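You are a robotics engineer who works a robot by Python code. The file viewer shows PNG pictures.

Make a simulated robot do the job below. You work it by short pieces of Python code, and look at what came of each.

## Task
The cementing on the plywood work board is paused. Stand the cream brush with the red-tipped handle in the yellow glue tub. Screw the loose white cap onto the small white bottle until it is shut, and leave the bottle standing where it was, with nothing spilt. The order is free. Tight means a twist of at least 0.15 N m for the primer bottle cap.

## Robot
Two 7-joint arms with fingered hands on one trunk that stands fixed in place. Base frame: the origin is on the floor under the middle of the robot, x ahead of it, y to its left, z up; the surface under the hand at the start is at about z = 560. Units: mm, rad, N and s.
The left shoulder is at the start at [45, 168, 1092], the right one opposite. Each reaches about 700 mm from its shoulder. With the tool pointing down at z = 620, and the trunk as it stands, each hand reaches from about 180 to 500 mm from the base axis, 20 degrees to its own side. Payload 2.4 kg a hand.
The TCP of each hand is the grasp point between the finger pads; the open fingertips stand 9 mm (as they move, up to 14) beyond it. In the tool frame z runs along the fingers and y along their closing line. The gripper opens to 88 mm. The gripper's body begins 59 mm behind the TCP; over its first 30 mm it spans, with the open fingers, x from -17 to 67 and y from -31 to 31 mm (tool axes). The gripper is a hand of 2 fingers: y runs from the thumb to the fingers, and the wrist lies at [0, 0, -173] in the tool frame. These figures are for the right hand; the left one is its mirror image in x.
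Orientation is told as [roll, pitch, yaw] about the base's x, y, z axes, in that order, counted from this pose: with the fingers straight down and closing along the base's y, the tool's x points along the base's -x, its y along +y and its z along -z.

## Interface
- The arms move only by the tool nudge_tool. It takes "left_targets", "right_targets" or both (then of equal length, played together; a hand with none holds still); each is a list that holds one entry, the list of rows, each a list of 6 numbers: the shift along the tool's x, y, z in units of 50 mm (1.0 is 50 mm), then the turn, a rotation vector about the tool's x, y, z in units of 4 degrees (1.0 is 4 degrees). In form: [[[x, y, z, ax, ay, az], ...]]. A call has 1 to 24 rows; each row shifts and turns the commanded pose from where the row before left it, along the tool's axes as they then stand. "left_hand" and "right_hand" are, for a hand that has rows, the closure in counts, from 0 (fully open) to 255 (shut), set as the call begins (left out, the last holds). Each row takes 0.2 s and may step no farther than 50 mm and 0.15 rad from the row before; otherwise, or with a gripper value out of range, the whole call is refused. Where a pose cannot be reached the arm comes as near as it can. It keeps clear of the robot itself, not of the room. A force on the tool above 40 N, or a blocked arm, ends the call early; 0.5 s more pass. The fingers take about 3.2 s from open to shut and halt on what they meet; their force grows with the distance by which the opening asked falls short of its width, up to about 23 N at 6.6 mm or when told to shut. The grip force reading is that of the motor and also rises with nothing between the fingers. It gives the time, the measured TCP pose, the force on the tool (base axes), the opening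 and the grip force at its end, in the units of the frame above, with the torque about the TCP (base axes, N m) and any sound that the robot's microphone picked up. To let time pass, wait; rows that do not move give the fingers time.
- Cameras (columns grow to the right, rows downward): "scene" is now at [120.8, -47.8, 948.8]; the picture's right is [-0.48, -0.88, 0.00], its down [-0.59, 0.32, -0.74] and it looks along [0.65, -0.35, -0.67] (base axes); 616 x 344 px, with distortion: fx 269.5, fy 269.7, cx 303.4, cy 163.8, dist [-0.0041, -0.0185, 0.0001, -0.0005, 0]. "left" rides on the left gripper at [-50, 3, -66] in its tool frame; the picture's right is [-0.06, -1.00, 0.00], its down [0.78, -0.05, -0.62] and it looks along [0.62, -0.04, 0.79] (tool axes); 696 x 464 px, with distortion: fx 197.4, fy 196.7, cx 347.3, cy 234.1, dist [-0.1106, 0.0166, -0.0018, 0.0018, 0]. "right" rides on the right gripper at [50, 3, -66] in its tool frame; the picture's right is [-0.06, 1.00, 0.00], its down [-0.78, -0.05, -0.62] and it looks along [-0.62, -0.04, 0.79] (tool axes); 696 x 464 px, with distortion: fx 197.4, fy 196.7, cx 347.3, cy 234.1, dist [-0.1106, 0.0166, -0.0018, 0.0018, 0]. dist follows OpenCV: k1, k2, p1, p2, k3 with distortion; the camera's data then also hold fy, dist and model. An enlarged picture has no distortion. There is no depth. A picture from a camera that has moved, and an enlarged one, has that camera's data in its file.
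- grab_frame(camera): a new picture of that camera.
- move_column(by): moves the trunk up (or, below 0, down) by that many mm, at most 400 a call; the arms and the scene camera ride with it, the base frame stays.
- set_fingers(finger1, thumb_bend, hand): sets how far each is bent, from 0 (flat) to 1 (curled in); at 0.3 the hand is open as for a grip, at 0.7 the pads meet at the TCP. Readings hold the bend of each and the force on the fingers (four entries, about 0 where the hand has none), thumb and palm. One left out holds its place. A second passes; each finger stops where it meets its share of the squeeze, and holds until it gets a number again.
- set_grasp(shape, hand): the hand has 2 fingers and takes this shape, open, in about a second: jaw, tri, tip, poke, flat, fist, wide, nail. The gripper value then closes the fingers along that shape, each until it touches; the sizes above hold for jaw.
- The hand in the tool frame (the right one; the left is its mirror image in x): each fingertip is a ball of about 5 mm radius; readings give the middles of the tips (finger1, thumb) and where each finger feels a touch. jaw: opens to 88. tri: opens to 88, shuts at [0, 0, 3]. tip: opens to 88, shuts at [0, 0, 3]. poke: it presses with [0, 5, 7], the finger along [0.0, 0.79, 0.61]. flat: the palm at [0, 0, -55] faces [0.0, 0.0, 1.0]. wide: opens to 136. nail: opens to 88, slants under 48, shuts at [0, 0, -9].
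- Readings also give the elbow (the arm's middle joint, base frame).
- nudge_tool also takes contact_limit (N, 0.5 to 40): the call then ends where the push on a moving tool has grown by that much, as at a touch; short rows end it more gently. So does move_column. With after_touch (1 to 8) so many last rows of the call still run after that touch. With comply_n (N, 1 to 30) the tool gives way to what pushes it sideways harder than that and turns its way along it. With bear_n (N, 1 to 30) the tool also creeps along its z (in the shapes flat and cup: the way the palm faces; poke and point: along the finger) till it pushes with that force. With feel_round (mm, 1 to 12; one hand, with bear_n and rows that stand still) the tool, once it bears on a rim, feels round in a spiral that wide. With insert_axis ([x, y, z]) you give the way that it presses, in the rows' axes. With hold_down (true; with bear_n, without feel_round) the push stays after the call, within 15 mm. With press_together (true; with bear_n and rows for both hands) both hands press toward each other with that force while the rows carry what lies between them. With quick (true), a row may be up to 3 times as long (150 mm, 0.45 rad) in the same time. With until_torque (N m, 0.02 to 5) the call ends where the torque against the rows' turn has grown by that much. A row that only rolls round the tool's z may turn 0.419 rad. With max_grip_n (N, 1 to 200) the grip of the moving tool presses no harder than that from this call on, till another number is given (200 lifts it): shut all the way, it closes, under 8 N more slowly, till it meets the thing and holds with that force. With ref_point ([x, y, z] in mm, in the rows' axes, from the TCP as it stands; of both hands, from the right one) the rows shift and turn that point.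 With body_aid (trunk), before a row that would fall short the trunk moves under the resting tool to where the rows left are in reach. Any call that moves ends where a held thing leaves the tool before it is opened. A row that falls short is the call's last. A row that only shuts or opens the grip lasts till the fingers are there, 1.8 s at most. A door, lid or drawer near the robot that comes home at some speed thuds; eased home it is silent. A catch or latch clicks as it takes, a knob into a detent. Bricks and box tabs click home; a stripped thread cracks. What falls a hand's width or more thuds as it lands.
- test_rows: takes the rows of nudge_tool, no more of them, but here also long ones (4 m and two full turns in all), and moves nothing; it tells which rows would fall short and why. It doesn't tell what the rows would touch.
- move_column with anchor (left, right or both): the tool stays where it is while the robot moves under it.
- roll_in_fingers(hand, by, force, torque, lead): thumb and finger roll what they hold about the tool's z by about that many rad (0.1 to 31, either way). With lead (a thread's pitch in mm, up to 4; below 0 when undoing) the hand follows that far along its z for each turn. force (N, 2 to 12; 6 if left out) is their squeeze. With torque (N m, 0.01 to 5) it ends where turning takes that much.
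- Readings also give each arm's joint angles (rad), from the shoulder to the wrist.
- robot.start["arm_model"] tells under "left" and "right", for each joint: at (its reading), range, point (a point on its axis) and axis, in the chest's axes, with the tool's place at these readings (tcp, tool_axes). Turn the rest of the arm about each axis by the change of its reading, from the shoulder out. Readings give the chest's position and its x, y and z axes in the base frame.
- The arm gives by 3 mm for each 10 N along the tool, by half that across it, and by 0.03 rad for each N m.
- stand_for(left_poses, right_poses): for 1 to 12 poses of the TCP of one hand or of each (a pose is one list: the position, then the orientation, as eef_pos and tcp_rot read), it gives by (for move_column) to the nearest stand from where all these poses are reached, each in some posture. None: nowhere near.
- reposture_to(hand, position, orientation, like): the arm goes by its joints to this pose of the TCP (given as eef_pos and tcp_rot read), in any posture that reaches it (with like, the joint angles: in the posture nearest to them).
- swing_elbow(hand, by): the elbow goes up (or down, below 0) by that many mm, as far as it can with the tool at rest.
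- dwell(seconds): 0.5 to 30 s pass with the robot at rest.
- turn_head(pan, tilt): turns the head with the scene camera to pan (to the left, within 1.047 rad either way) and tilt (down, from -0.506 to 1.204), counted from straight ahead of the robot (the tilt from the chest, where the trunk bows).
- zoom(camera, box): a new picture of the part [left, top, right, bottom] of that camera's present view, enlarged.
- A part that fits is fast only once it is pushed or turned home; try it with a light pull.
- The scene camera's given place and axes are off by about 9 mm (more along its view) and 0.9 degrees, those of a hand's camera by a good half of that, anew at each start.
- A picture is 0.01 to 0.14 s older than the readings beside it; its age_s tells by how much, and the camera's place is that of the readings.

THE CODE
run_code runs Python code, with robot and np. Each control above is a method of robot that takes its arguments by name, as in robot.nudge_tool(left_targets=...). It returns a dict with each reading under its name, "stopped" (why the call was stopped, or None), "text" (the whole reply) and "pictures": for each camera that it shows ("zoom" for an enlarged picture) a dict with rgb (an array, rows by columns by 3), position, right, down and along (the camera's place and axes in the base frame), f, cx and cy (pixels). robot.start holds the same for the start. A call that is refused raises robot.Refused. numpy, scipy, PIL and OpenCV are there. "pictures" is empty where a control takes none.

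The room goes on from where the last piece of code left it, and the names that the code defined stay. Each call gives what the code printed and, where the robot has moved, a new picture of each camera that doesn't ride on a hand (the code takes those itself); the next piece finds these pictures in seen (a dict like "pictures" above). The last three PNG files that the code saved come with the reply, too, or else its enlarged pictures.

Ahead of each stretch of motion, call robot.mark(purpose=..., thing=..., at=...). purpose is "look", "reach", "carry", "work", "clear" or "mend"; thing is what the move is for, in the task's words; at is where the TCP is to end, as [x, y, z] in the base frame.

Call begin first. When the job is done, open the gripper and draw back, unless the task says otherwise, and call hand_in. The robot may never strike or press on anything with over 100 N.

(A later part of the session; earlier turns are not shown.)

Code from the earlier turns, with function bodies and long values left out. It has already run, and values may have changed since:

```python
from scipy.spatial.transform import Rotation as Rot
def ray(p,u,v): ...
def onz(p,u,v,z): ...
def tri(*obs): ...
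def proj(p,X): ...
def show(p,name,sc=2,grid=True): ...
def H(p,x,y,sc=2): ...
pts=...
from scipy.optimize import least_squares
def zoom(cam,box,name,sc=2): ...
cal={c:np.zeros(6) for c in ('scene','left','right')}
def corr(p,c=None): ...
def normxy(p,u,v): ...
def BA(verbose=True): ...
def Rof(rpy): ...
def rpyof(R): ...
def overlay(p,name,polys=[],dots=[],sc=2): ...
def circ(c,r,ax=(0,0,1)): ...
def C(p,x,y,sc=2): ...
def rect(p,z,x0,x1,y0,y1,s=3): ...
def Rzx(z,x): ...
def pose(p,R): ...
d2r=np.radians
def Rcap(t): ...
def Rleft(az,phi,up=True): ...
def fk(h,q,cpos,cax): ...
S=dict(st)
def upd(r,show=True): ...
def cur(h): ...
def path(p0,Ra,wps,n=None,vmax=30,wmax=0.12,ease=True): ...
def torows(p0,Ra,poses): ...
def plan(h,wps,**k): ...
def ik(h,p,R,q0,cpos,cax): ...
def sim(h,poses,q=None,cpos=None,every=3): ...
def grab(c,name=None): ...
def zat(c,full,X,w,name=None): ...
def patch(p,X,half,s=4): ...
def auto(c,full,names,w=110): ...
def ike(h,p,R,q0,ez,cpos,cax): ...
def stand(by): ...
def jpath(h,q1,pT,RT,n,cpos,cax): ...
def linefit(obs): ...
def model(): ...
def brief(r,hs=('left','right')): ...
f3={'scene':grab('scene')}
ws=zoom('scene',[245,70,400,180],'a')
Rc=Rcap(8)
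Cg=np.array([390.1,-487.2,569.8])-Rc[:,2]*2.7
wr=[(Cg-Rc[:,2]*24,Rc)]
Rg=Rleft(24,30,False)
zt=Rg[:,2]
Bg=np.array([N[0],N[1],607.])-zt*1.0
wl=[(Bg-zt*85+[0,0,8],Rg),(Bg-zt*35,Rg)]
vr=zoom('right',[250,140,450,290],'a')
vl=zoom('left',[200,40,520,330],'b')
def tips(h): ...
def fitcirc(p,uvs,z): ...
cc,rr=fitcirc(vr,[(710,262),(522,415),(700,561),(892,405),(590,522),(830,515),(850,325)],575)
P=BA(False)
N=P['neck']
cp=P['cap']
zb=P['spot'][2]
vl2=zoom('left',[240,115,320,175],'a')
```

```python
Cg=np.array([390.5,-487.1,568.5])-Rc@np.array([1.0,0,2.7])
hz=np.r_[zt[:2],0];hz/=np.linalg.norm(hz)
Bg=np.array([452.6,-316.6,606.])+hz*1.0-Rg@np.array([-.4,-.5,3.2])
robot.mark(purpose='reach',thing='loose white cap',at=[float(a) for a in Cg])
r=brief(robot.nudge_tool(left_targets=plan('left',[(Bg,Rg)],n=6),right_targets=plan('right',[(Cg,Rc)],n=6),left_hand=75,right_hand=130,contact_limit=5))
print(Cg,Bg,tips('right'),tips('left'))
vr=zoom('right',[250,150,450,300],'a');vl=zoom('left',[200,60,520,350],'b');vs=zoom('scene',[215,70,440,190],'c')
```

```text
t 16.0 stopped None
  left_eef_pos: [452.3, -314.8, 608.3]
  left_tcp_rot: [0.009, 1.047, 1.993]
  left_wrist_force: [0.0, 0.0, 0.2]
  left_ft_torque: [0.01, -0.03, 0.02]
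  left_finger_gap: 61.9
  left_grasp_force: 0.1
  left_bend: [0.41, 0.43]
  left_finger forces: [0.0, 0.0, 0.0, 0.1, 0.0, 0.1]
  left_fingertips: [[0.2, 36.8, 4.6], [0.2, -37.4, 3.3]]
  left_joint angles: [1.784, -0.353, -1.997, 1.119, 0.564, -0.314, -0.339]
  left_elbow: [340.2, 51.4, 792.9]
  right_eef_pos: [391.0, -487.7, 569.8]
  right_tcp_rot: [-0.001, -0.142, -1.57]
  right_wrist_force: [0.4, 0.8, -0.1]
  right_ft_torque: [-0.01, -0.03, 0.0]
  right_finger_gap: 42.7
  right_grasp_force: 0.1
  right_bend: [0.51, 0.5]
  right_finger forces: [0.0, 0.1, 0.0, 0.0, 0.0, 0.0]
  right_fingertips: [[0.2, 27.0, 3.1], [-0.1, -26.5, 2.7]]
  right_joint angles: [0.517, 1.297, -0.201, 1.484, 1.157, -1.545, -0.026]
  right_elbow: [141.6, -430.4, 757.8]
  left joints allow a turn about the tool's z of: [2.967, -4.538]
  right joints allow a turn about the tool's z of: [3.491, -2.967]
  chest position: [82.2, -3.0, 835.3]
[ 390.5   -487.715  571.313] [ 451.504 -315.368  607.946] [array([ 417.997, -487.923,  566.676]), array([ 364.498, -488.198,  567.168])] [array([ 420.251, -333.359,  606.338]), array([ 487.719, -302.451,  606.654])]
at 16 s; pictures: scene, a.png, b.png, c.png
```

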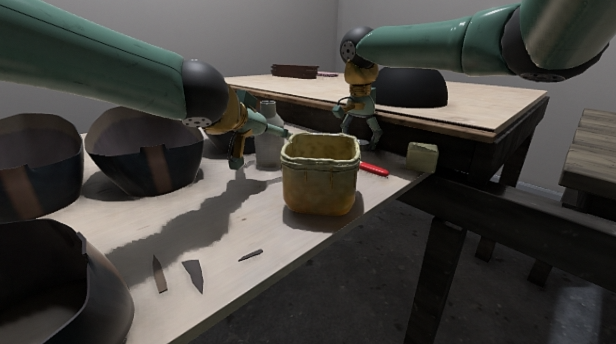

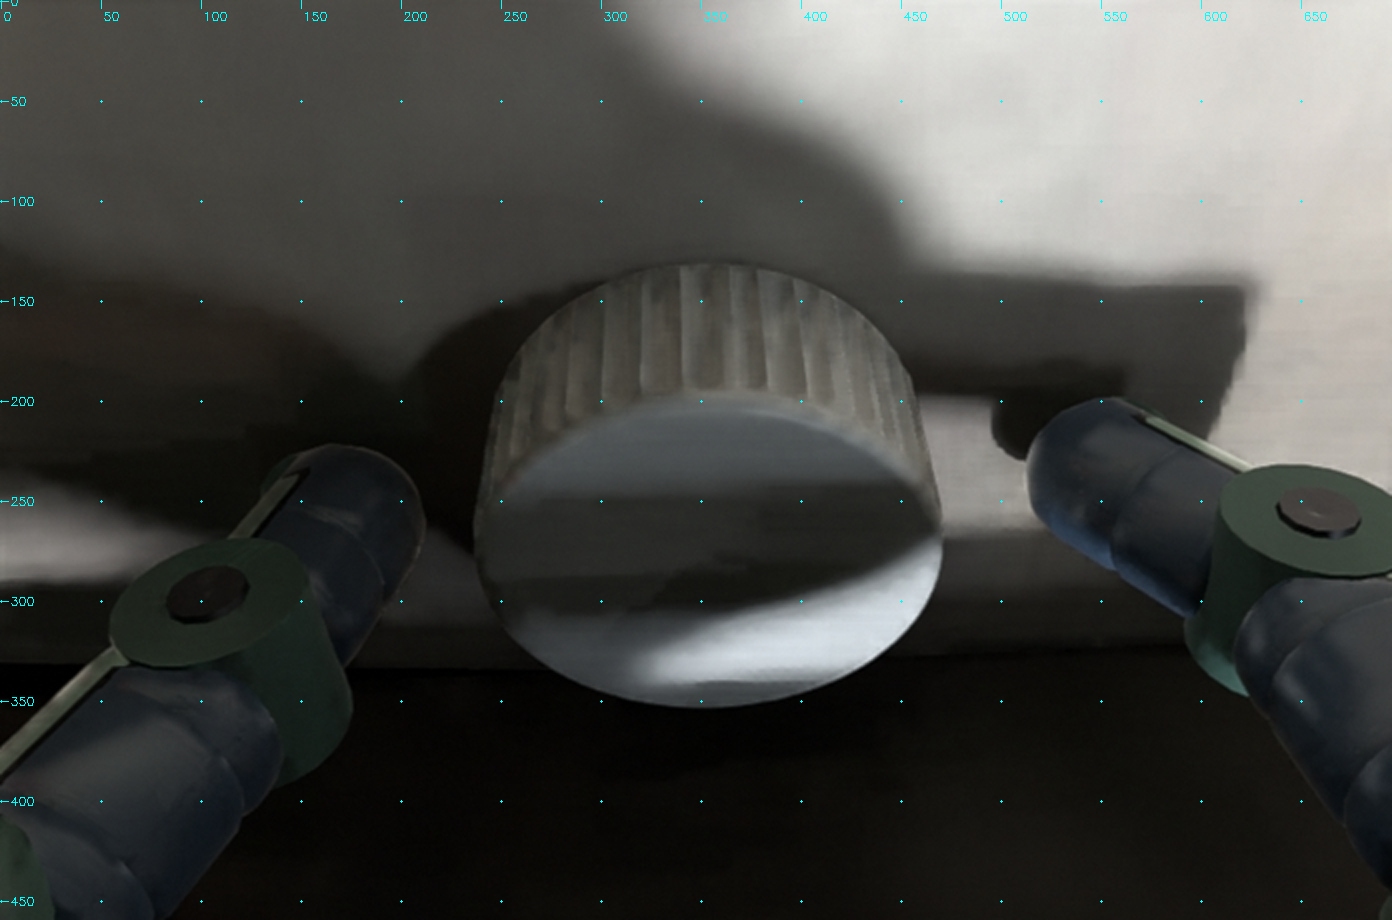

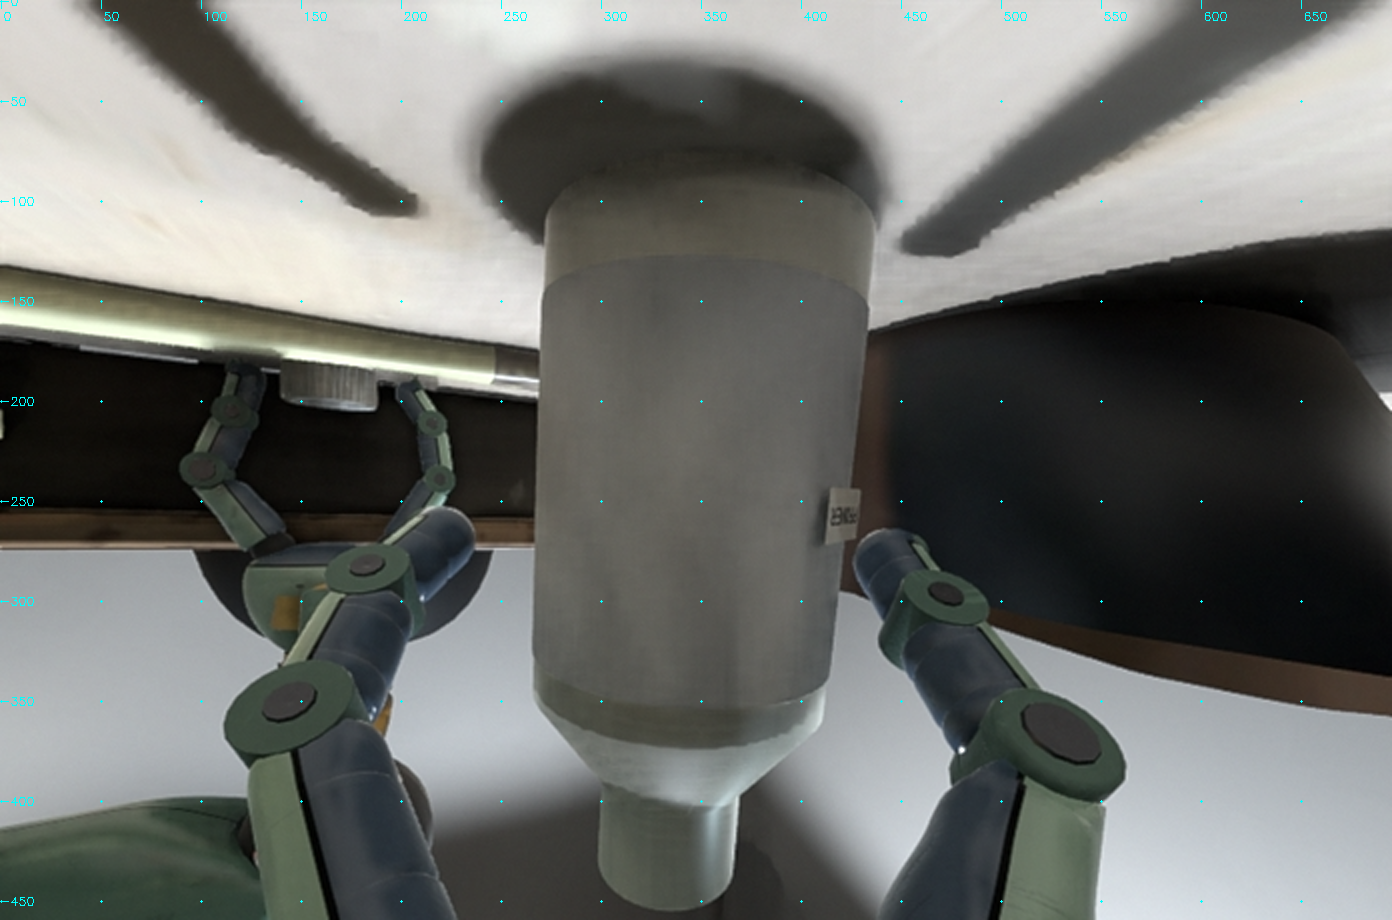

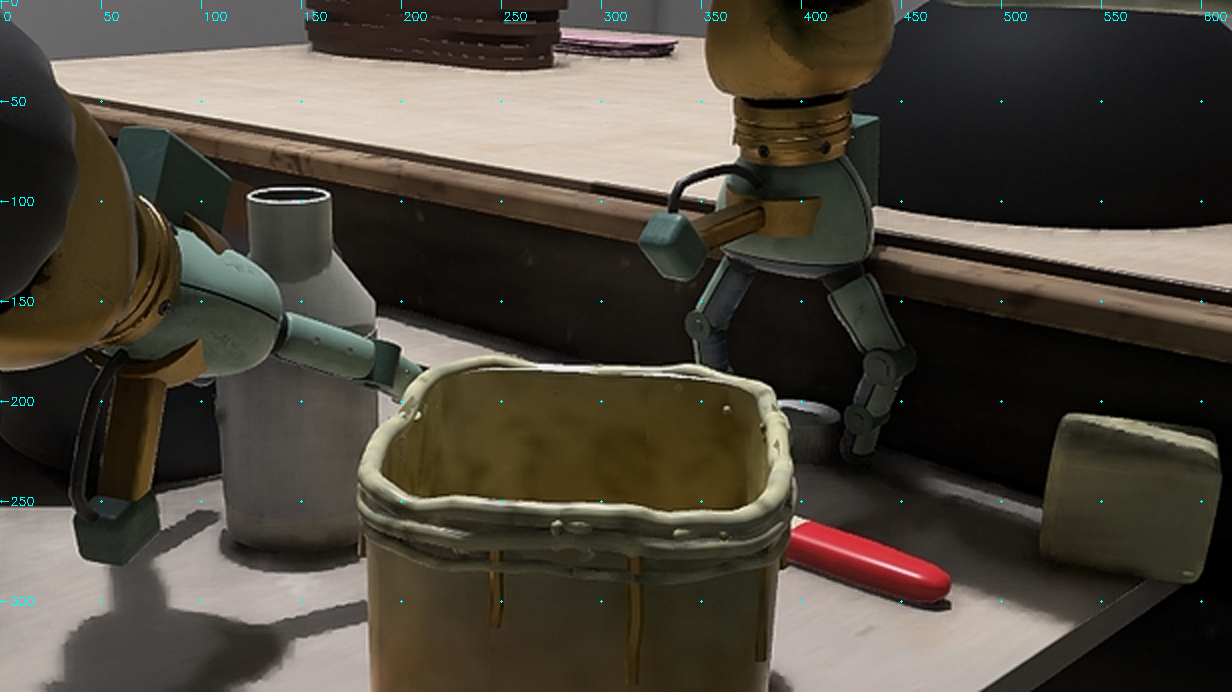

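```python
def shift(h,d,n=1,still=0):
    p,R=cur(h);return [[[float(a) for a in np.r_[R.T@np.array(d,float)/50/n,0,0,0]]]*n+[[0.]*6]*still]
robot.mark(purpose='reach',thing='loose white cap',at=[float(a) for a in Cg])
r=brief(robot.nudge_tool(left_targets=shift('left',[-.9,.3,0],1,6),right_targets=shift('right',[-.5,.8,1.2],1,6),left_hand=255,right_hand=255,max_grip_n=16))
print(tips('right'),tips('left'))
vr=zoom('right',[250,150,450,300],'a');vl=zoom('left',[200,60,520,350],'b');vs=zoom('scene',[215,70,440,190],'c')
```

```text
t 17.9 stopped None
  left_eef_pos: [452.2, -314.5, 608.2]
  left_tcp_rot: [0.009, 1.047, 1.993]
  left_wrist_force: [0.3, -0.1, 0.4]
  left_mean force: [0.22, -0.17, 0.09]
  left_ft_torque: [-0.03, -0.02, -0.01]
  left_finger_gap: 39.9
  left_grasp_force: 16.0
  left_bend: [0.57, 0.47]
  left_finger forces: [14.4, 0.0, 0.0, 0.0, 14.6, 0.0]
  left_fingertips: [[-0.6, 20.4, 2.4], [-0.4, -31.7, 3.1]]
  left_touch: [[0.3, 18.2, 3.6], [0.6, -28.8, 3.0]]
  left_joint angles: [1.782, -0.351, -1.995, 1.122, 0.562, -0.316, -0.339]
  left_elbow: [342.0, 49.5, 788.8]
  right_eef_pos: [390.3, -486.5, 570.8]
  right_tcp_rot: [-0.001, -0.142, -1.57]
  right_wrist_force: [0.1, 0.3, -0.4]
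  right_mean force: [0.06, -0.18, 0.06]
  right_ft_torque: [0.0, -0.01, 0.02]
  right_finger_gap: 26.6
  right_grasp_force: 16.1
  right_bend: [0.59, 0.58]
  right_finger forces: [14.6, 0.0, 0.0, 0.0, 14.7, 0.1]
  right_fingertips: [[0.3, 17.8, 3.0], [0.2, -16.6, 2.2]]
  right_touch: [[-0.1, 15.3, 3.5], [-0.4, -14.2, 2.7]]
  right_joint angles: [0.504, 1.304, -0.194, 1.494, 1.166, -1.543, -0.019]
  right_elbow: [137.3, -425.6, 760.4]
  left joints allow a turn about the tool's z of: [2.967, -4.538]
  right joints allow a turn about the tool's z of: [3.491, -2.967]
  chest position: [82.3, -3.0, 835.3]
[array([ 408.097, -486.616,  567.77 ]), array([ 373.698, -486.624,  568.61 ])] [array([ 434.236, -324.345,  606.572]), array([ 482.209, -304.014,  606.16 ])]
at 18 s; pictures: scene, a.png, b.png, c.png
```

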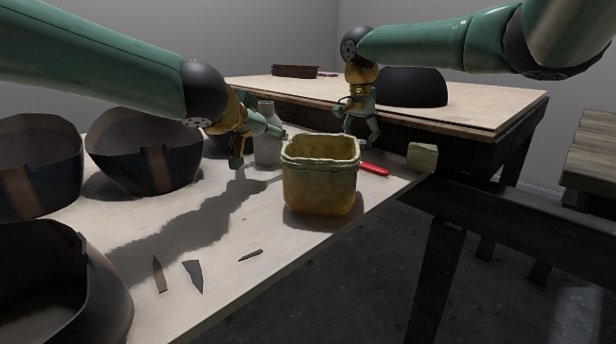

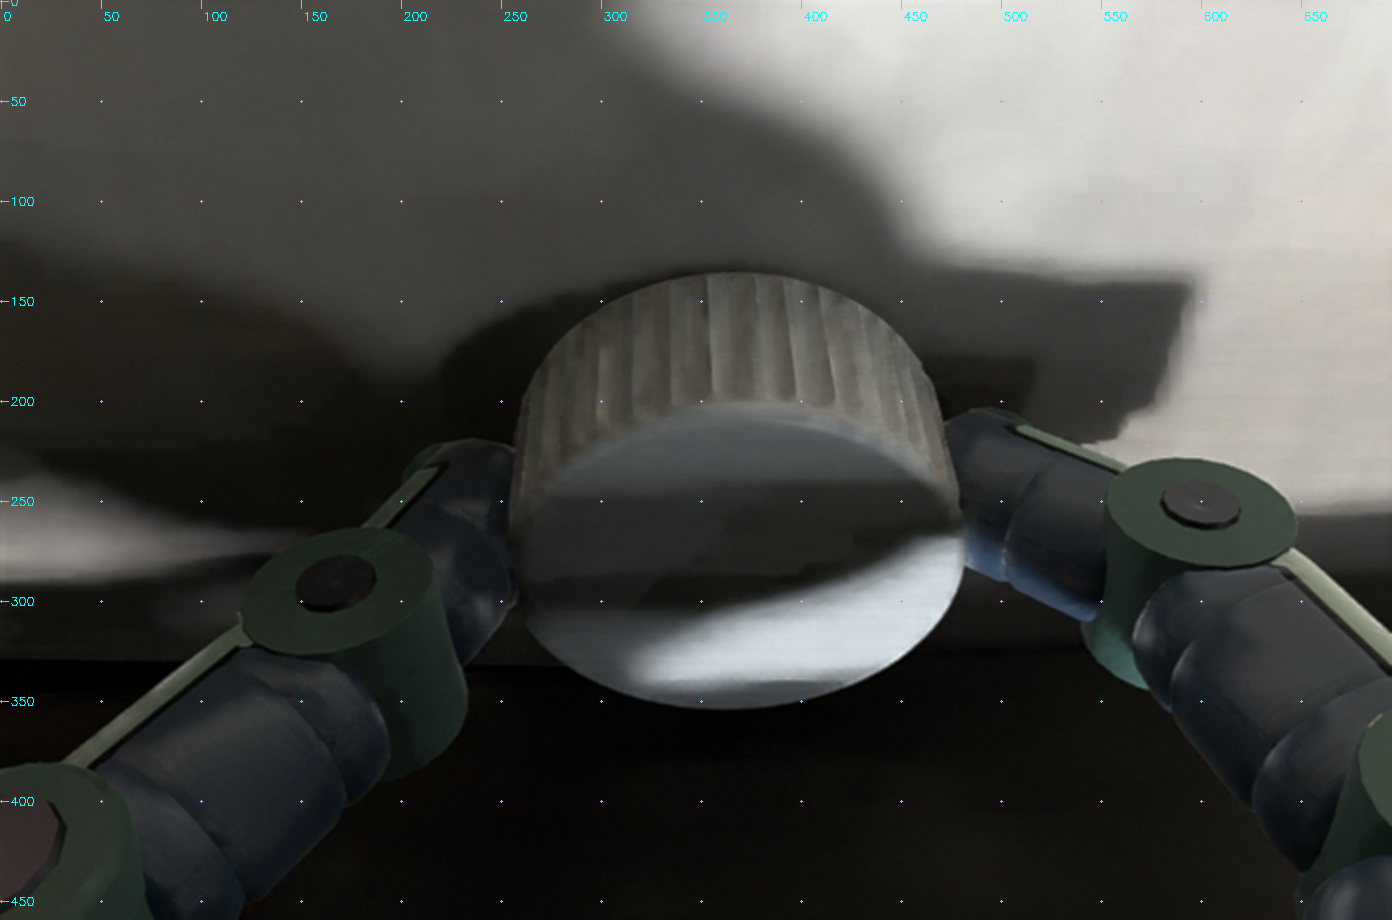

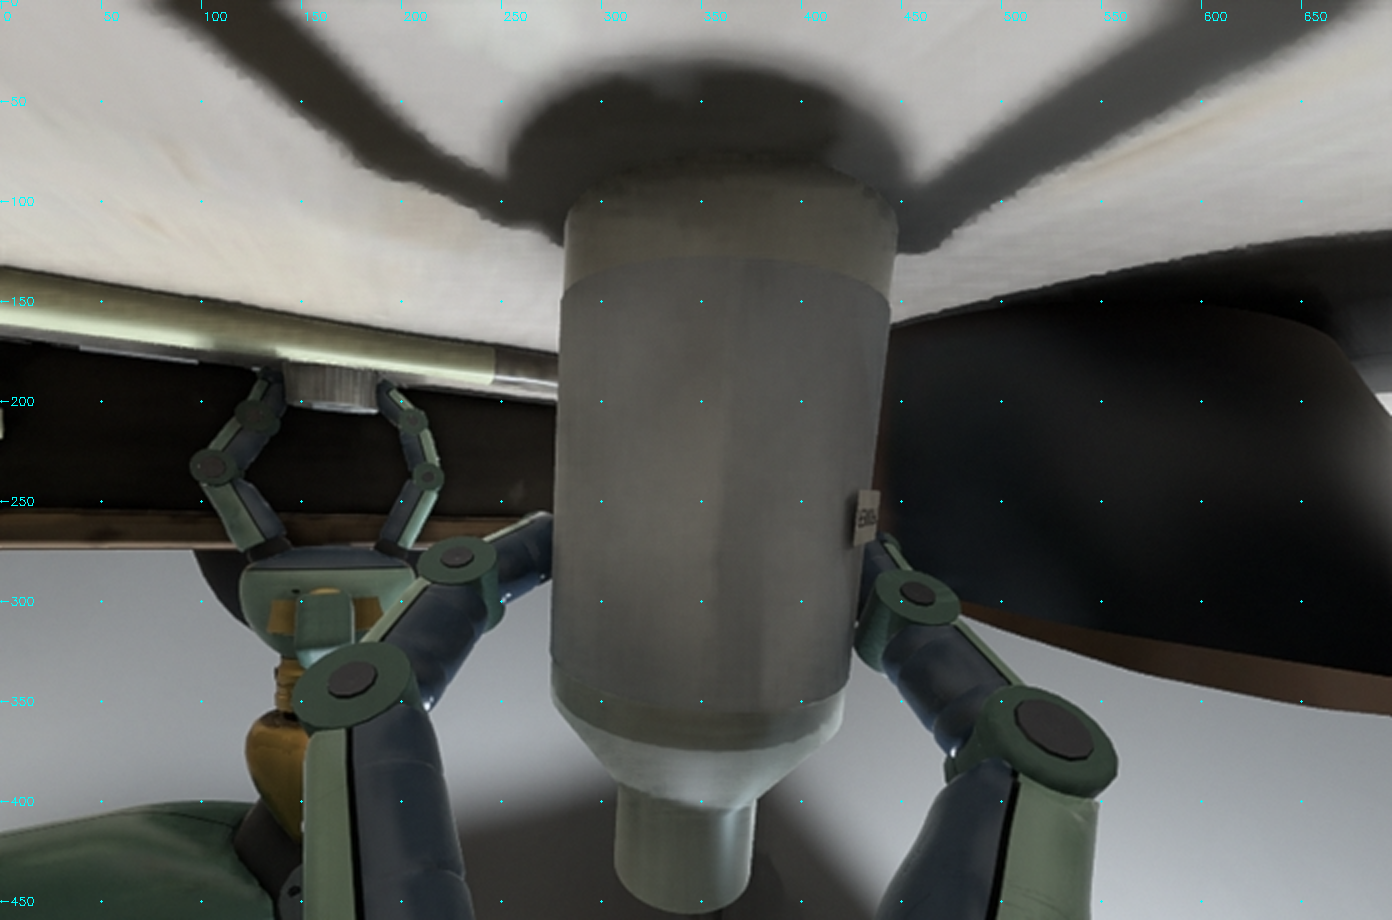

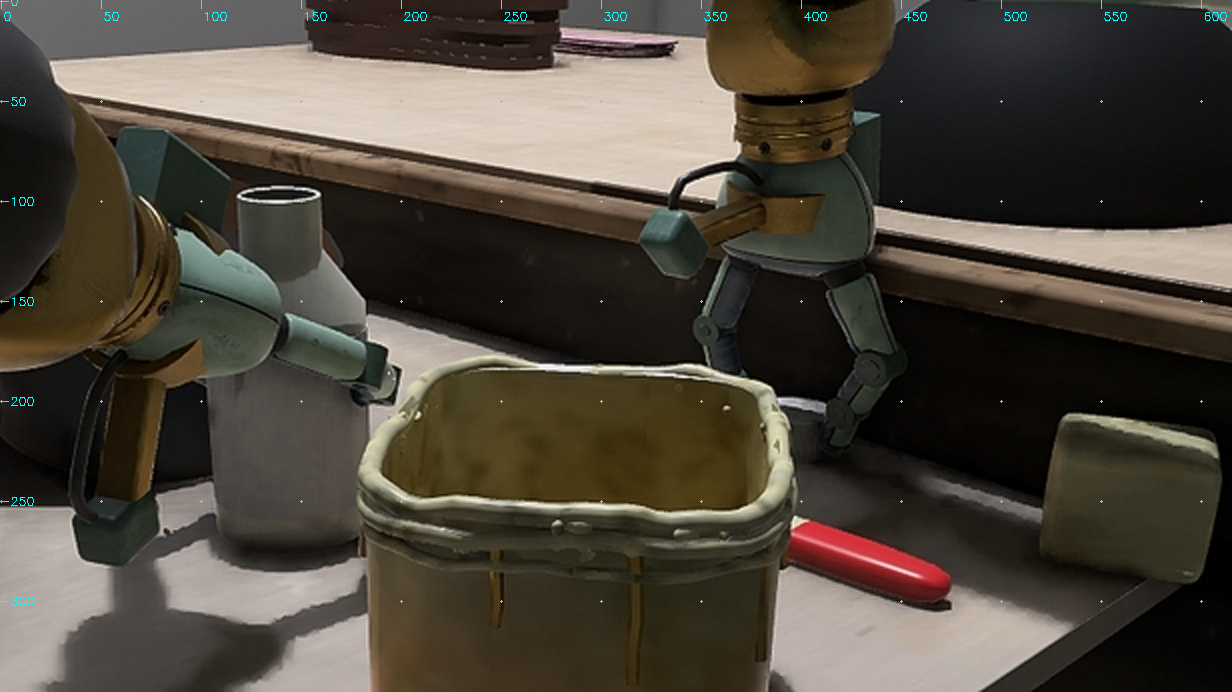

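```python
pR,RR=cur('right');pL,RL=cur('left')
cc,rr=fitcirc(vr,[(745,402),(510,550),(730,709),(966,545),(600,672),(880,662),(915,460)],575);print('cap',cc,rr)
capT=RR.T@(np.array([cc[0],cc[1],568.])-pR);axT=RR.T@[0,0,1.];print(capT,axT)
nk=tri(C(vs,279,195),C(vl,682,868));print('neck',nk,pL+RL@np.mean(S['left_touch'],0))
for uv in ((165,127),(230,185),(120,130)):
    o,d=ray(*C(vs,*uv));n=RL[:,1];X=o+d*((pL+n*12-o)@n)/(d@n);print('box',X.round(),(RL.T@(X-pL)).round())
N=np.array([457.6,-314.4,663.4]);Rhold=RR.copy()
def Rz(a): return Rot.from_rotvec([0,0,d2r(a)]).as_matrix()
def capPose(c,ang):
    R=Rz(ang)@Rhold;return np.array(c,float)-R@capT,R
wps=[(pR-RR[:,2]*45+[0,3,0],RR),capPose([400,-455,665],25),capPose([425,-395,695],90),capPose([450,-335,695],150),capPose(N+[0,0,20],170)]
ps=path(pR,RR,wps,n=24,wmax=0.14);print(max(np.linalg.norm(np.array(torows(pR,RR,ps)[0])[:,3:],axis=1))*d2r(4))
q=sim('right',ps,every=4)
scr=[capPose(N+[0,0,-3],a) for a in range(170,-150,-20)]
sim('right',scr,q,every=2)
print(robot.test_rows(right_targets=torows(pR,RR,wps+scr))['text'])
```

```text
cap [ 391.356 -491.429  575.   ] 15.692260020243838
[-4.484  1.055  3.469] [-0.142 -0.001 -0.99 ]
neck (array([ 457.2, -314.4,  663.8]), [0.6, 0.6]) [ 458.287 -315.19   606.915]
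box [ 411. -250.  693.] [  35.   12. -108.]
box [ 422. -274.  675.] [ 34.  12. -76.]
box [ 404. -234.  694.] [  28.   12. -123.]
0.14322043359875708
0 [ 390. -484.  583.] [ 0.54  1.3  -0.2   1.49  1.16 -1.57 -0.02] 0.0 elbow [ 141. -428.  760.]
4 [ 396. -454.  664.] [ 0.65  1.4  -0.15  1.67  1.29 -1.72 -0.27] 0.0 elbow [ 140. -435.  792.]
8 [ 406. -426.  688.] [ 0.76  1.39 -0.18  1.74  1.34 -1.76 -0.77] 0.0 elbow [ 146. -434.  791.]
12 [ 419. -399.  698.] [ 0.89  1.31 -0.23  1.75  1.36 -1.82 -1.28] 0.0 elbow [ 162. -429.  781.]
16 [ 434. -369.  698.] [ 1.03  1.21 -0.32  1.72  1.37 -1.88 -1.8 ] 0.0 elbow [ 186. -419.  767.]
20 [ 450. -337.  697.] [ 1.17  1.09 -0.42  1.66  1.37 -1.96 -2.31] 0.0 elbow [ 217. -403.  759.]
23 [ 458. -319.  686.] [ 1.21  1.03 -0.49  1.63  1.36 -1.97 -2.58] 0.0 elbow [ 231. -394.  753.]
0 [ 458. -319.  663.] [ 1.14  1.03 -0.49  1.64  1.34 -1.9  -2.59] 0.0 elbow [ 224. -395.  745.]
2 [ 455. -318.  663.] [ 1.05  1.05 -0.41  1.75  1.28 -1.86 -1.86] 0.0 elbow [ 213. -398.  739.]
4 [ 453. -315.  663.] [ 1.01  1.01 -0.36  1.83  1.15 -1.92 -1.14] 0.0 elbow [ 214. -393.  728.]
6 [ 453. -312.  663.] [ 1.06  0.97 -0.41  1.84  1.06 -2.01 -0.42] 0.0 elbow [ 226. -385.  726.]
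8 [ 456. -310.  663.] [ 1.23  1.   -0.65  1.77  1.13 -2.01  0.32] 0.0 elbow [ 239. -387.  748.]
10 [ 459. -310.  663.] [ 1.37  0.99 -0.82  1.66  1.23 -2.01  1.01] 0.0 elbow [ 250. -385.  764.]
12 [ 462. -312.  663.] [ 1.42  0.98 -0.86  1.56  1.31 -2.01  1.67] 0.0 elbow [ 256. -382.  769.]
14 [ 463. -315.  663.] [ 1.37  0.98 -0.78  1.51  1.36 -1.99  2.32] 0.0 elbow [ 252. -384.  765.]
15 [ 462. -317.  663.] [ 1.34  1.   -0.73  1.51  1.38 -1.97  2.65] 0.0 elbow [ 246. -387.  763.]
every row is in reach
right fingertips at the last pose, as now bent (base frame): [[450.0, -330.0, 661.0], [473.0, -303.0, 662.0]]
at 18 s; pictures: scene
```

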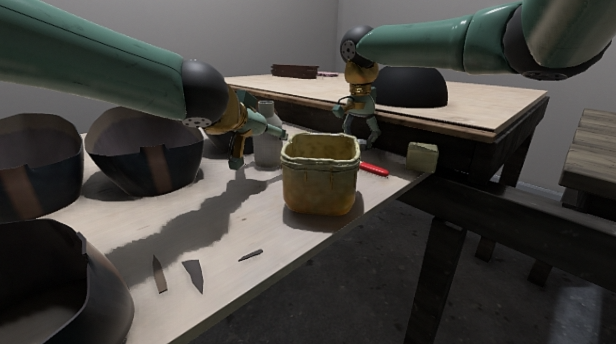

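```python
print({k:v for k,v in vr.items() if k!='rgb'},pR+RR@[50,3,-66])
print({k:v for k,v in pts['cap'][-2][0].items() if k!='rgb'})
overlay(vr,'a',model()[4:]+[circ(t,5,t-vr['position']) for t in tips('right')])
v2=zoom('scene',[340,125,395,160],'b');overlay(v2,'b',model()[4:]+[circ(t,5,t-v2['position']) for t in tips('right')])
fl=grab('left');v3=zat('left',fl,cp,70);overlay(v3,'c',model()[4:]+[circ(t,5,t-v3['position']) for t in tips('right')])
```

```text
{'position': array([ 392.4, -428.4,  630.1]), 'right': array([ 0.998, -0.061,  0.007]), 'down': array([-0.048, -0.688,  0.724]), 'along': array([-0.04 , -0.723, -0.69 ]), 'f': 574.8, 'cx': 340.4, 'cy': 257.8, 'age_s': 0.055, 'cam': 'right'} [ 393.319 -427.661  629.057]
{'position': array([ 392.8, -424.7,  652.3]), 'right': array([ 0.998, -0.06 ,  0.009]), 'down': array([-0.048, -0.687,  0.725]), 'along': array([-0.037, -0.725, -0.688]), 'f': 573.9, 'cx': 340.5, 'cy': 289.4, 'age_s': 0.04, 'cam': 'right'}
at 18 s; pictures: a.png, b.png, c.png
```

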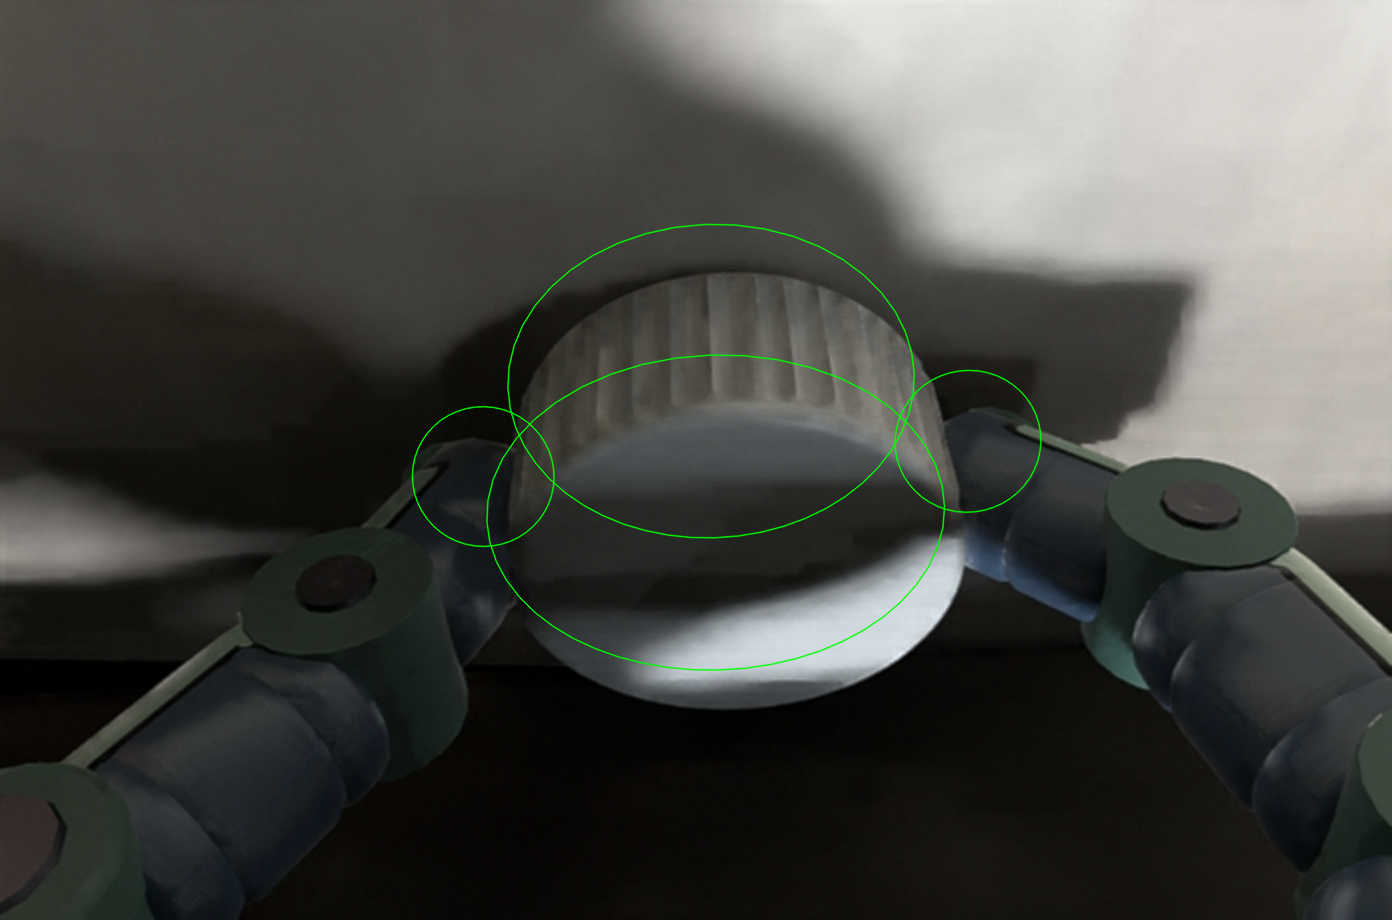

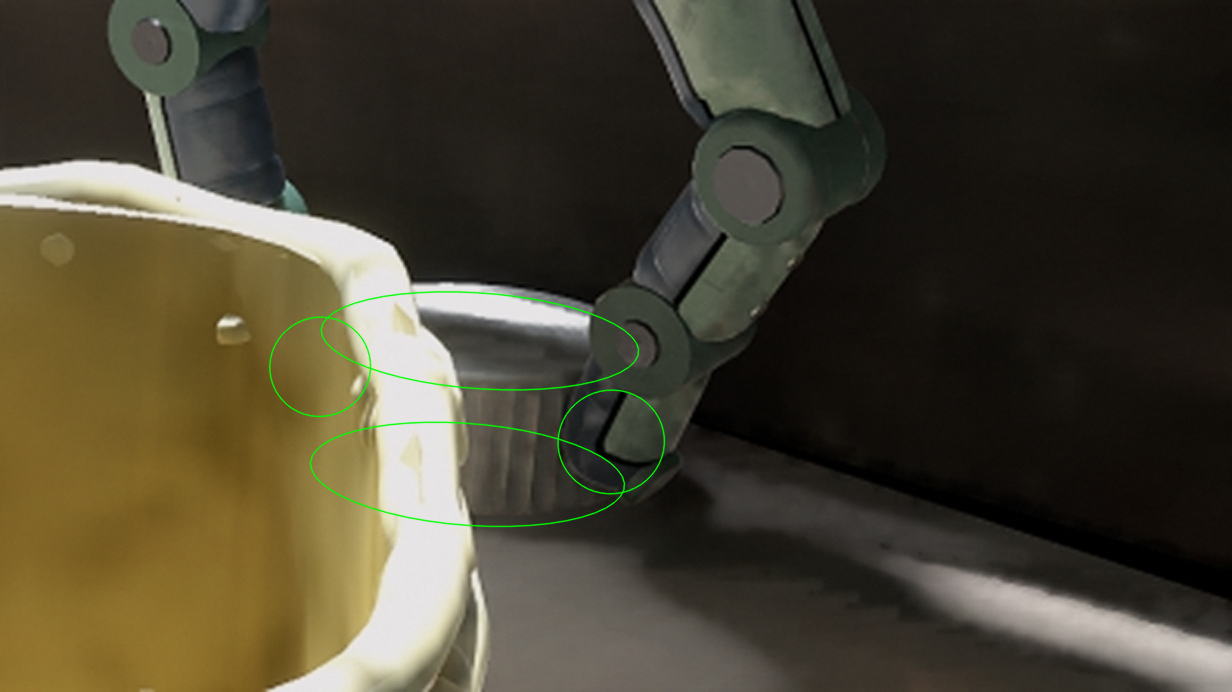

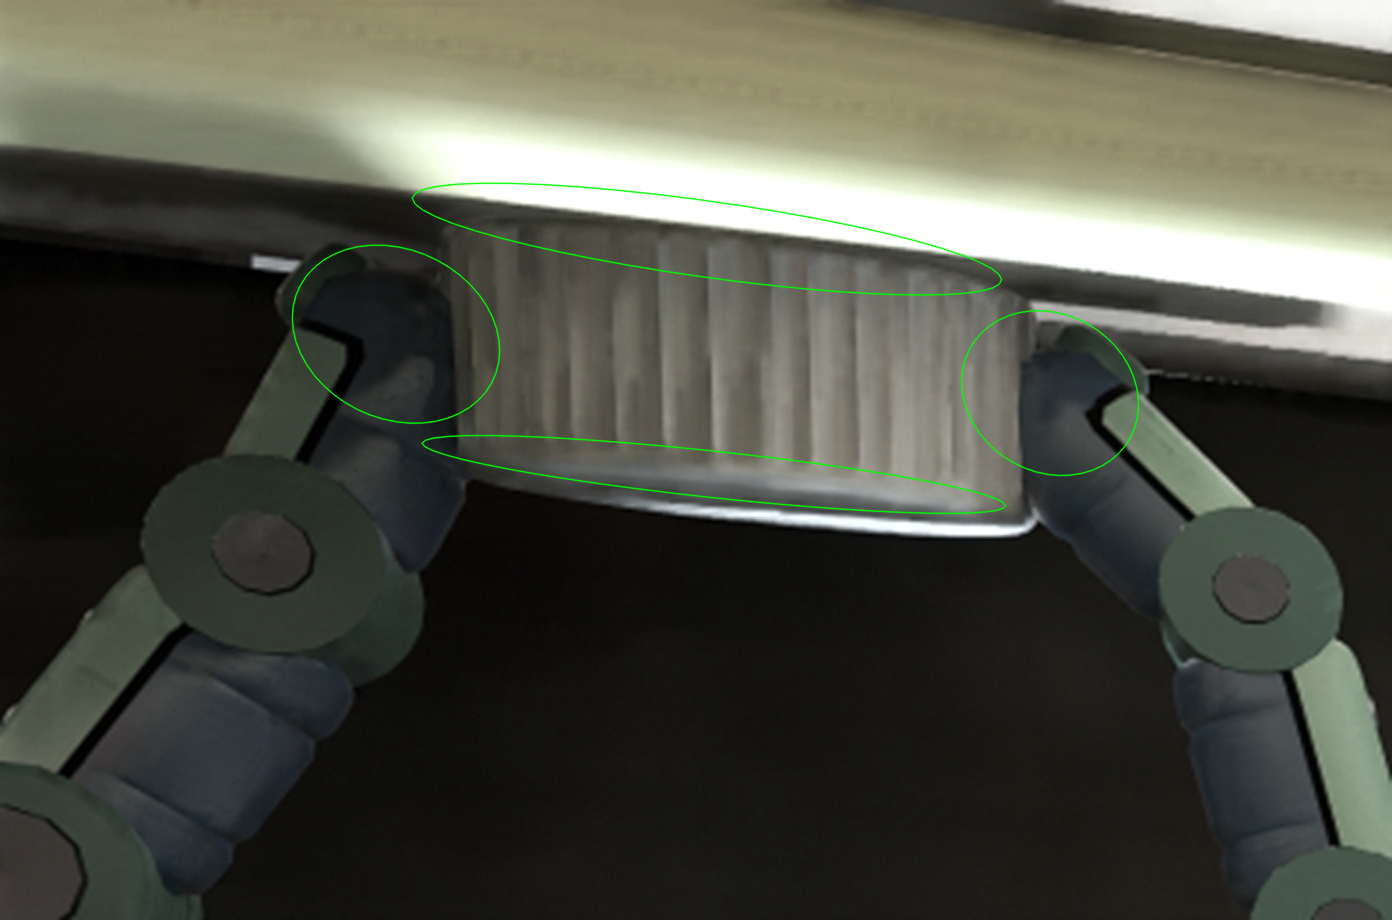

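```python
capT=np.array([-.5,.7,2.8]);ref_hold=vr
wps=[(pR-RR[:,2]*45+[0,3,0],RR),capPose([400,-455,665],25),capPose([425,-395,692],90),capPose([450,-335,692],155),capPose(N+[0,0,15],175)]
ps=path(pR,RR,wps,n=24,wmax=0.14);rows=torows(pR,RR,ps);print(max(np.linalg.norm(np.array(rows[0])[:,3:],axis=1))*d2r(4))
robot.mark(purpose='carry',thing='loose white cap',at=[float(a) for a in wps[-1][0]])
r=brief(robot.nudge_tool(right_targets=rows))
ur=zoom('right',[250,150,450,300],'a');ul=zoom('left',[280,280,440,400],'b');us=zoom('scene',[225,70,310,120],'c')
```

```text
0.14715135533748303
t 23.1 stopped None
  left_eef_pos: [452.1, -314.6, 608.2]
  left_tcp_rot: [0.009, 1.047, 1.993]
  left_wrist_force: [0.4, -1.1, 1.2]
  left_ft_torque: [-0.02, -0.03, 0.0]
  left_finger_gap: 39.8
  left_grasp_force: 16.9
  left_bend: [0.57, 0.48]
  left_finger forces: [16.0, 0.0, 0.0, 0.0, 16.0, 0.0]
  left_fingertips: [[-0.6, 20.4, 2.4], [-0.4, -31.7, 3.1]]
  left_touch: [[-0.9, 18.0, 3.0], [-0.5, -28.6, 3.2]]
  left_joint angles: [1.784, -0.353, -1.995, 1.124, 0.562, -0.318, -0.337]
  left_elbow: [342.0, 49.5, 788.8]
  right_eef_pos: [458.3, -315.7, 681.5]
  right_tcp_rot: [0.006, -0.144, 1.482]
  right_wrist_force: [0.5, -0.2, -0.8]
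  right_ft_torque: [0.0, -0.01, 0.01]
  right_finger_gap: 26.4
  right_grasp_force: 15.7
  right_bend: [0.59, 0.58]
  right_finger forces: [14.5, 0.0, 0.0, 0.0, 14.6, 0.1]
  right_fingertips: [[0.3, 17.8, 3.0], [0.2, -16.6, 2.2]]
  right_touch: [[-0.5, 15.9, 3.3], [0.7, -15.5, 1.0]]
  right_joint angles: [1.37, 1.129, -0.764, 1.646, 1.499, -1.841, -2.62]
  right_elbow: [222.9, -404.6, 777.5]
  right joints allow a turn about the tool's z of: [5.585, -0.349]
  chest position: [82.7, -2.8, 835.0]
at 23 s; pictures: scene, a.png, b.png, c.png
```

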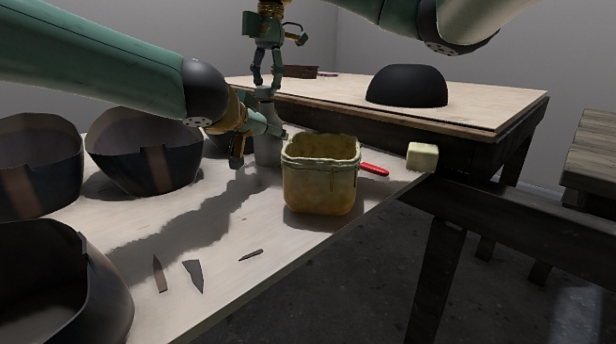

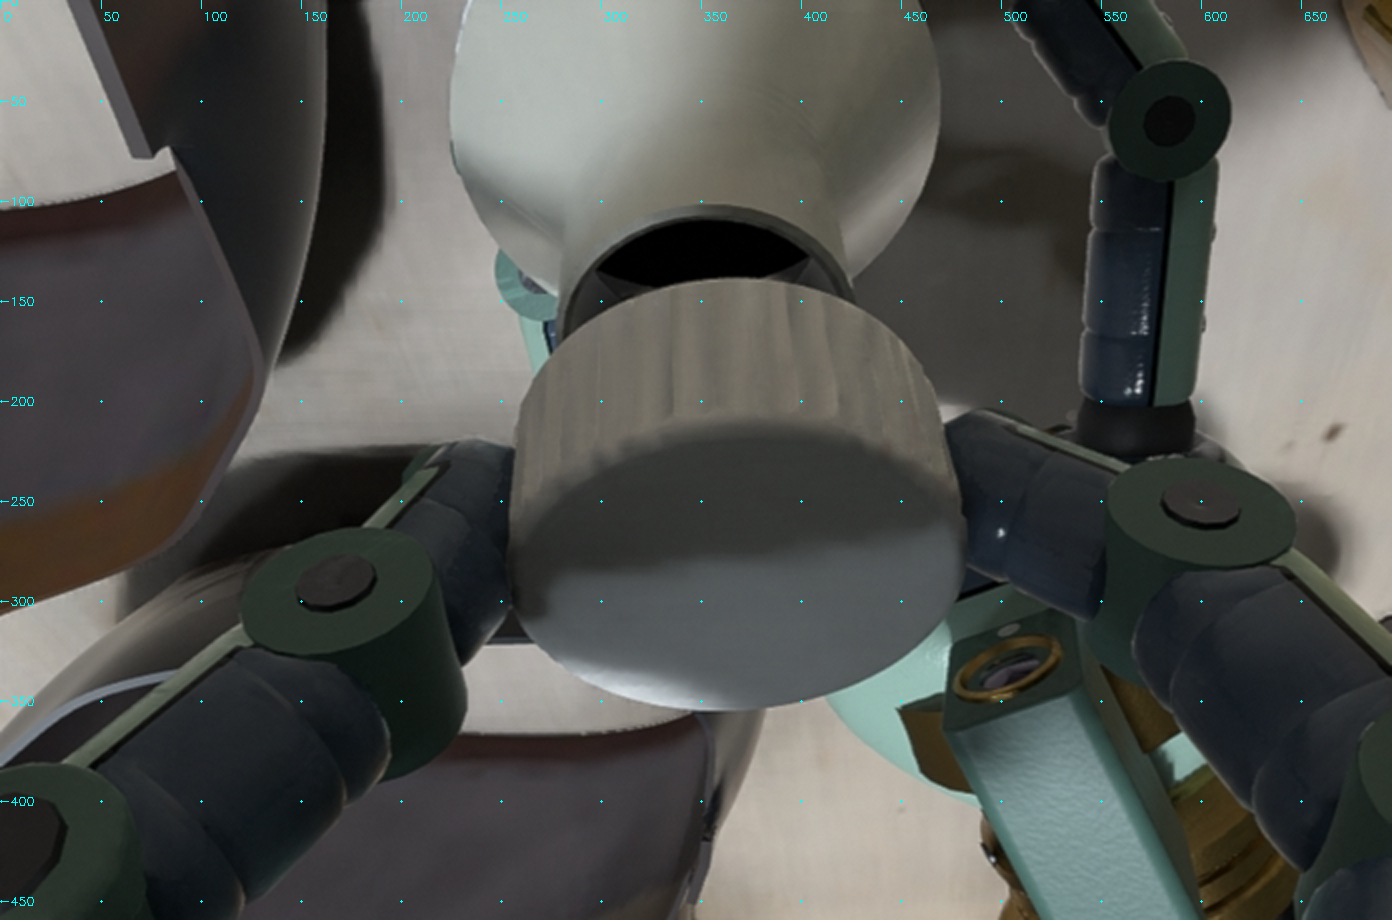

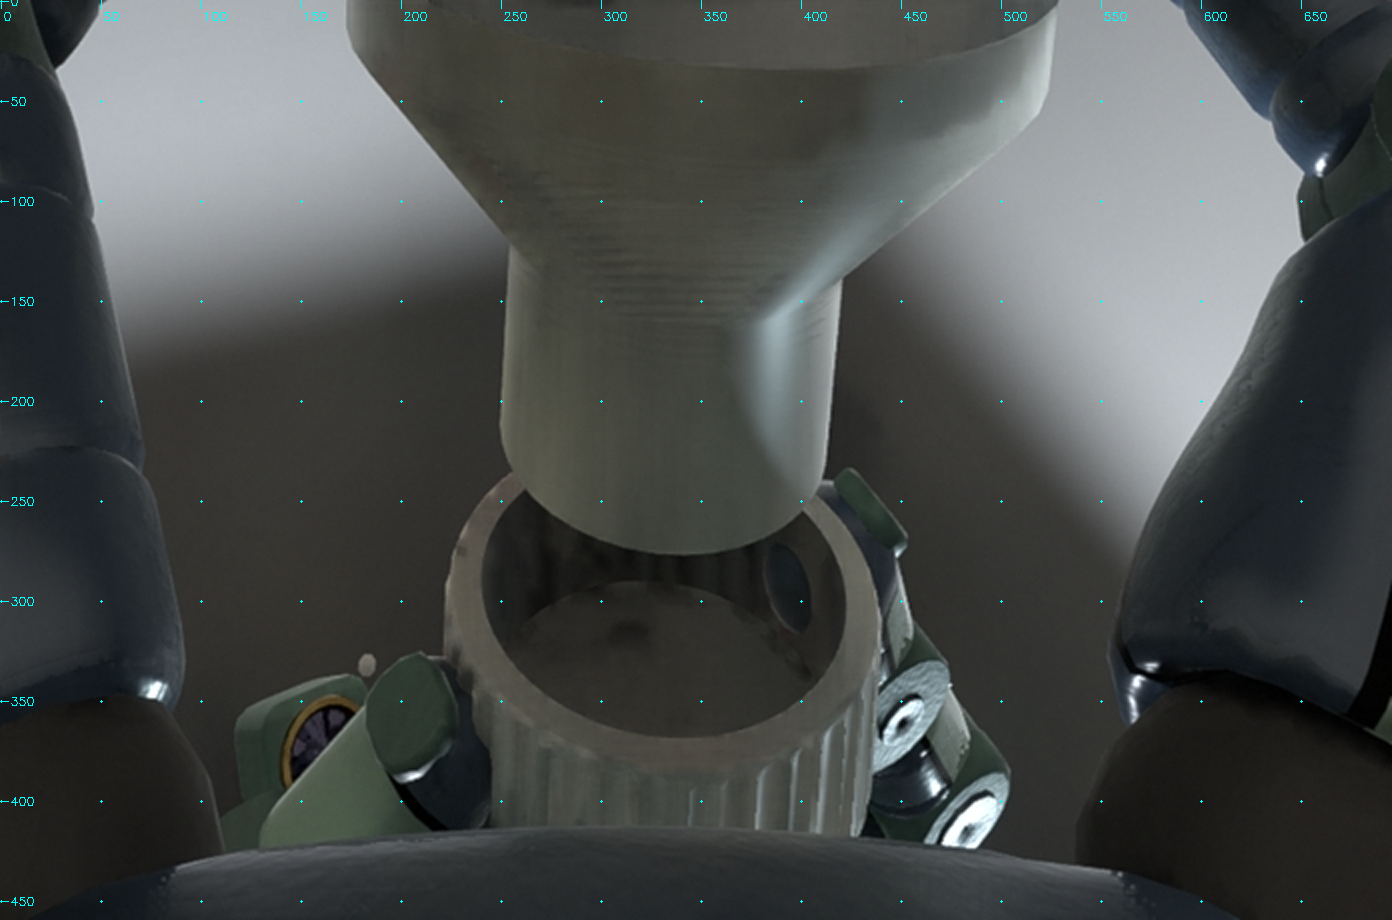

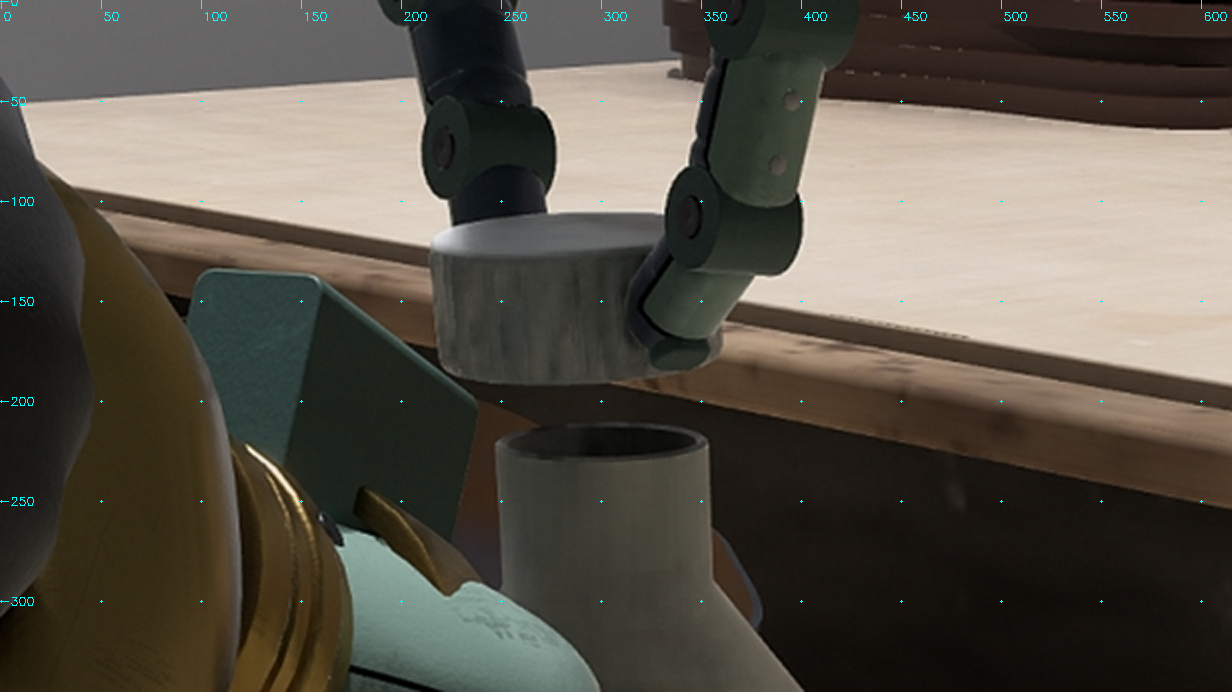

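```python
def fitrims(data,x0,rad):
    # data: (view, ring, pixel points); rings: neck, in, out, top
    views=list({id(d[0]):d[0] for d in data}.values())
    rays=[(views.index(p) if False else [id(v) for v in views].index(id(p)),k,[ray(*C(p,*uv)) for uv in uvs]) for p,k,uvs in data]
    def rings(x):
        n=np.r_[x[6:8],1];n/=np.linalg.norm(n)
        return {'neck':(x[:3],x[8],[0,0,1]),'out':(x[3:6],x[9],n),'in':(x[3:6],x[10],n),'top':(x[3:6]+n*13.7,x[9]-.1,n)}
    t=np.linspace(0,2*np.pi,721)[:,None]
    def f(x):
        Rg_=rings(x);r=[]
        for vi,k,rs in rays:
            c,ra,n=Rg_[k];a=np.cross(n,[1,0,0.]);a/=np.linalg.norm(a);b=np.cross(n,a);Q=c+ra*(np.cos(t)*a+np.sin(t)*b)+x[11+3*vi:14+3*vi]
            for o,d in rs:
                D=Q-o;D=D-np.outer(D@d,d);i=min((D**2).sum(1).argmin(),719);e=D[i+1]-D[i];e/=np.linalg.norm(e);r.append(np.cross(e,D[i])@d/0.2)
        return np.r_[r,x[11:]/1.0,(x[8:11]-rad)/0.3]
    s=least_squares(f,np.r_[x0,rad,np.zeros(3*len(views))],loss='soft_l1',x_scale=np.r_[np.ones(6),.05,.05,np.ones(3+3*len(views))])
    x=s.x;cov=np.linalg.pinv(s.jac.T@s.jac);A=np.zeros((5,len(x)));A[:3,:3]=-np.eye(3);A[:3,3:6]=np.eye(3);A[3,6]=A[4,7]=1
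    print('cost',round(s.cost,1),len(s.fun),'neck',x[:3],'cap-neck',x[3:6]-x[:3],'tilt',x[6:8],'r',x[8:11],'sd',np.sqrt(np.diag(A@cov@A.T)));return x
data=[(ur,'neck',[(558,330),(570,285),(600,245),(650,215),(712,204),(770,213),(820,245),(856,300)]),
(ur,'out',[(560,342),(620,303),(680,283),(735,277),(800,284),(860,310),(905,345)]),
(ur,'top',[(560,655),(640,697),(730,711),(820,697),(900,655)]),
(ul,'neck',[(501,435),(524,488),(590,535),(680,555),(750,543),(802,508),(826,470)]),
(ul,'in',[(483,580),(500,520),(510,660),(590,722),(680,738),(770,716),(830,660),(846,600),(825,535)]),
(ul,'out',[(445,600),(465,530),(510,474),(680,772),(879,605),(860,535)]),
(us,'neck',[(496,442),(709,439),(602,423),(602,461)]),
(us,'out',[(441,360),(723,350),(580,384),(500,380)]),
(us,'top',[(431,240),(580,212),(490,221)])]
xf=fitrims(data,np.r_[N,N+[1,0,8],0,0],[12.,15.3,12.9])
print(cur('right')[1]@axT, cur('right')[0]+cur('right')[1]@capT)
```

```text
cost 10.0 65 neck [ 457.379 -316.101  663.149] cap-neck [-0.755  2.784  9.781] tilt [0.016 0.039] r [12.03  15.52  13.084] sd [0.129 0.171 0.168 0.009 0.009]
[ 0.007 -0.003  1.   ] [ 457.665 -314.744  678.805]
at 23 s; pictures: none, as the robot has not moved
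```

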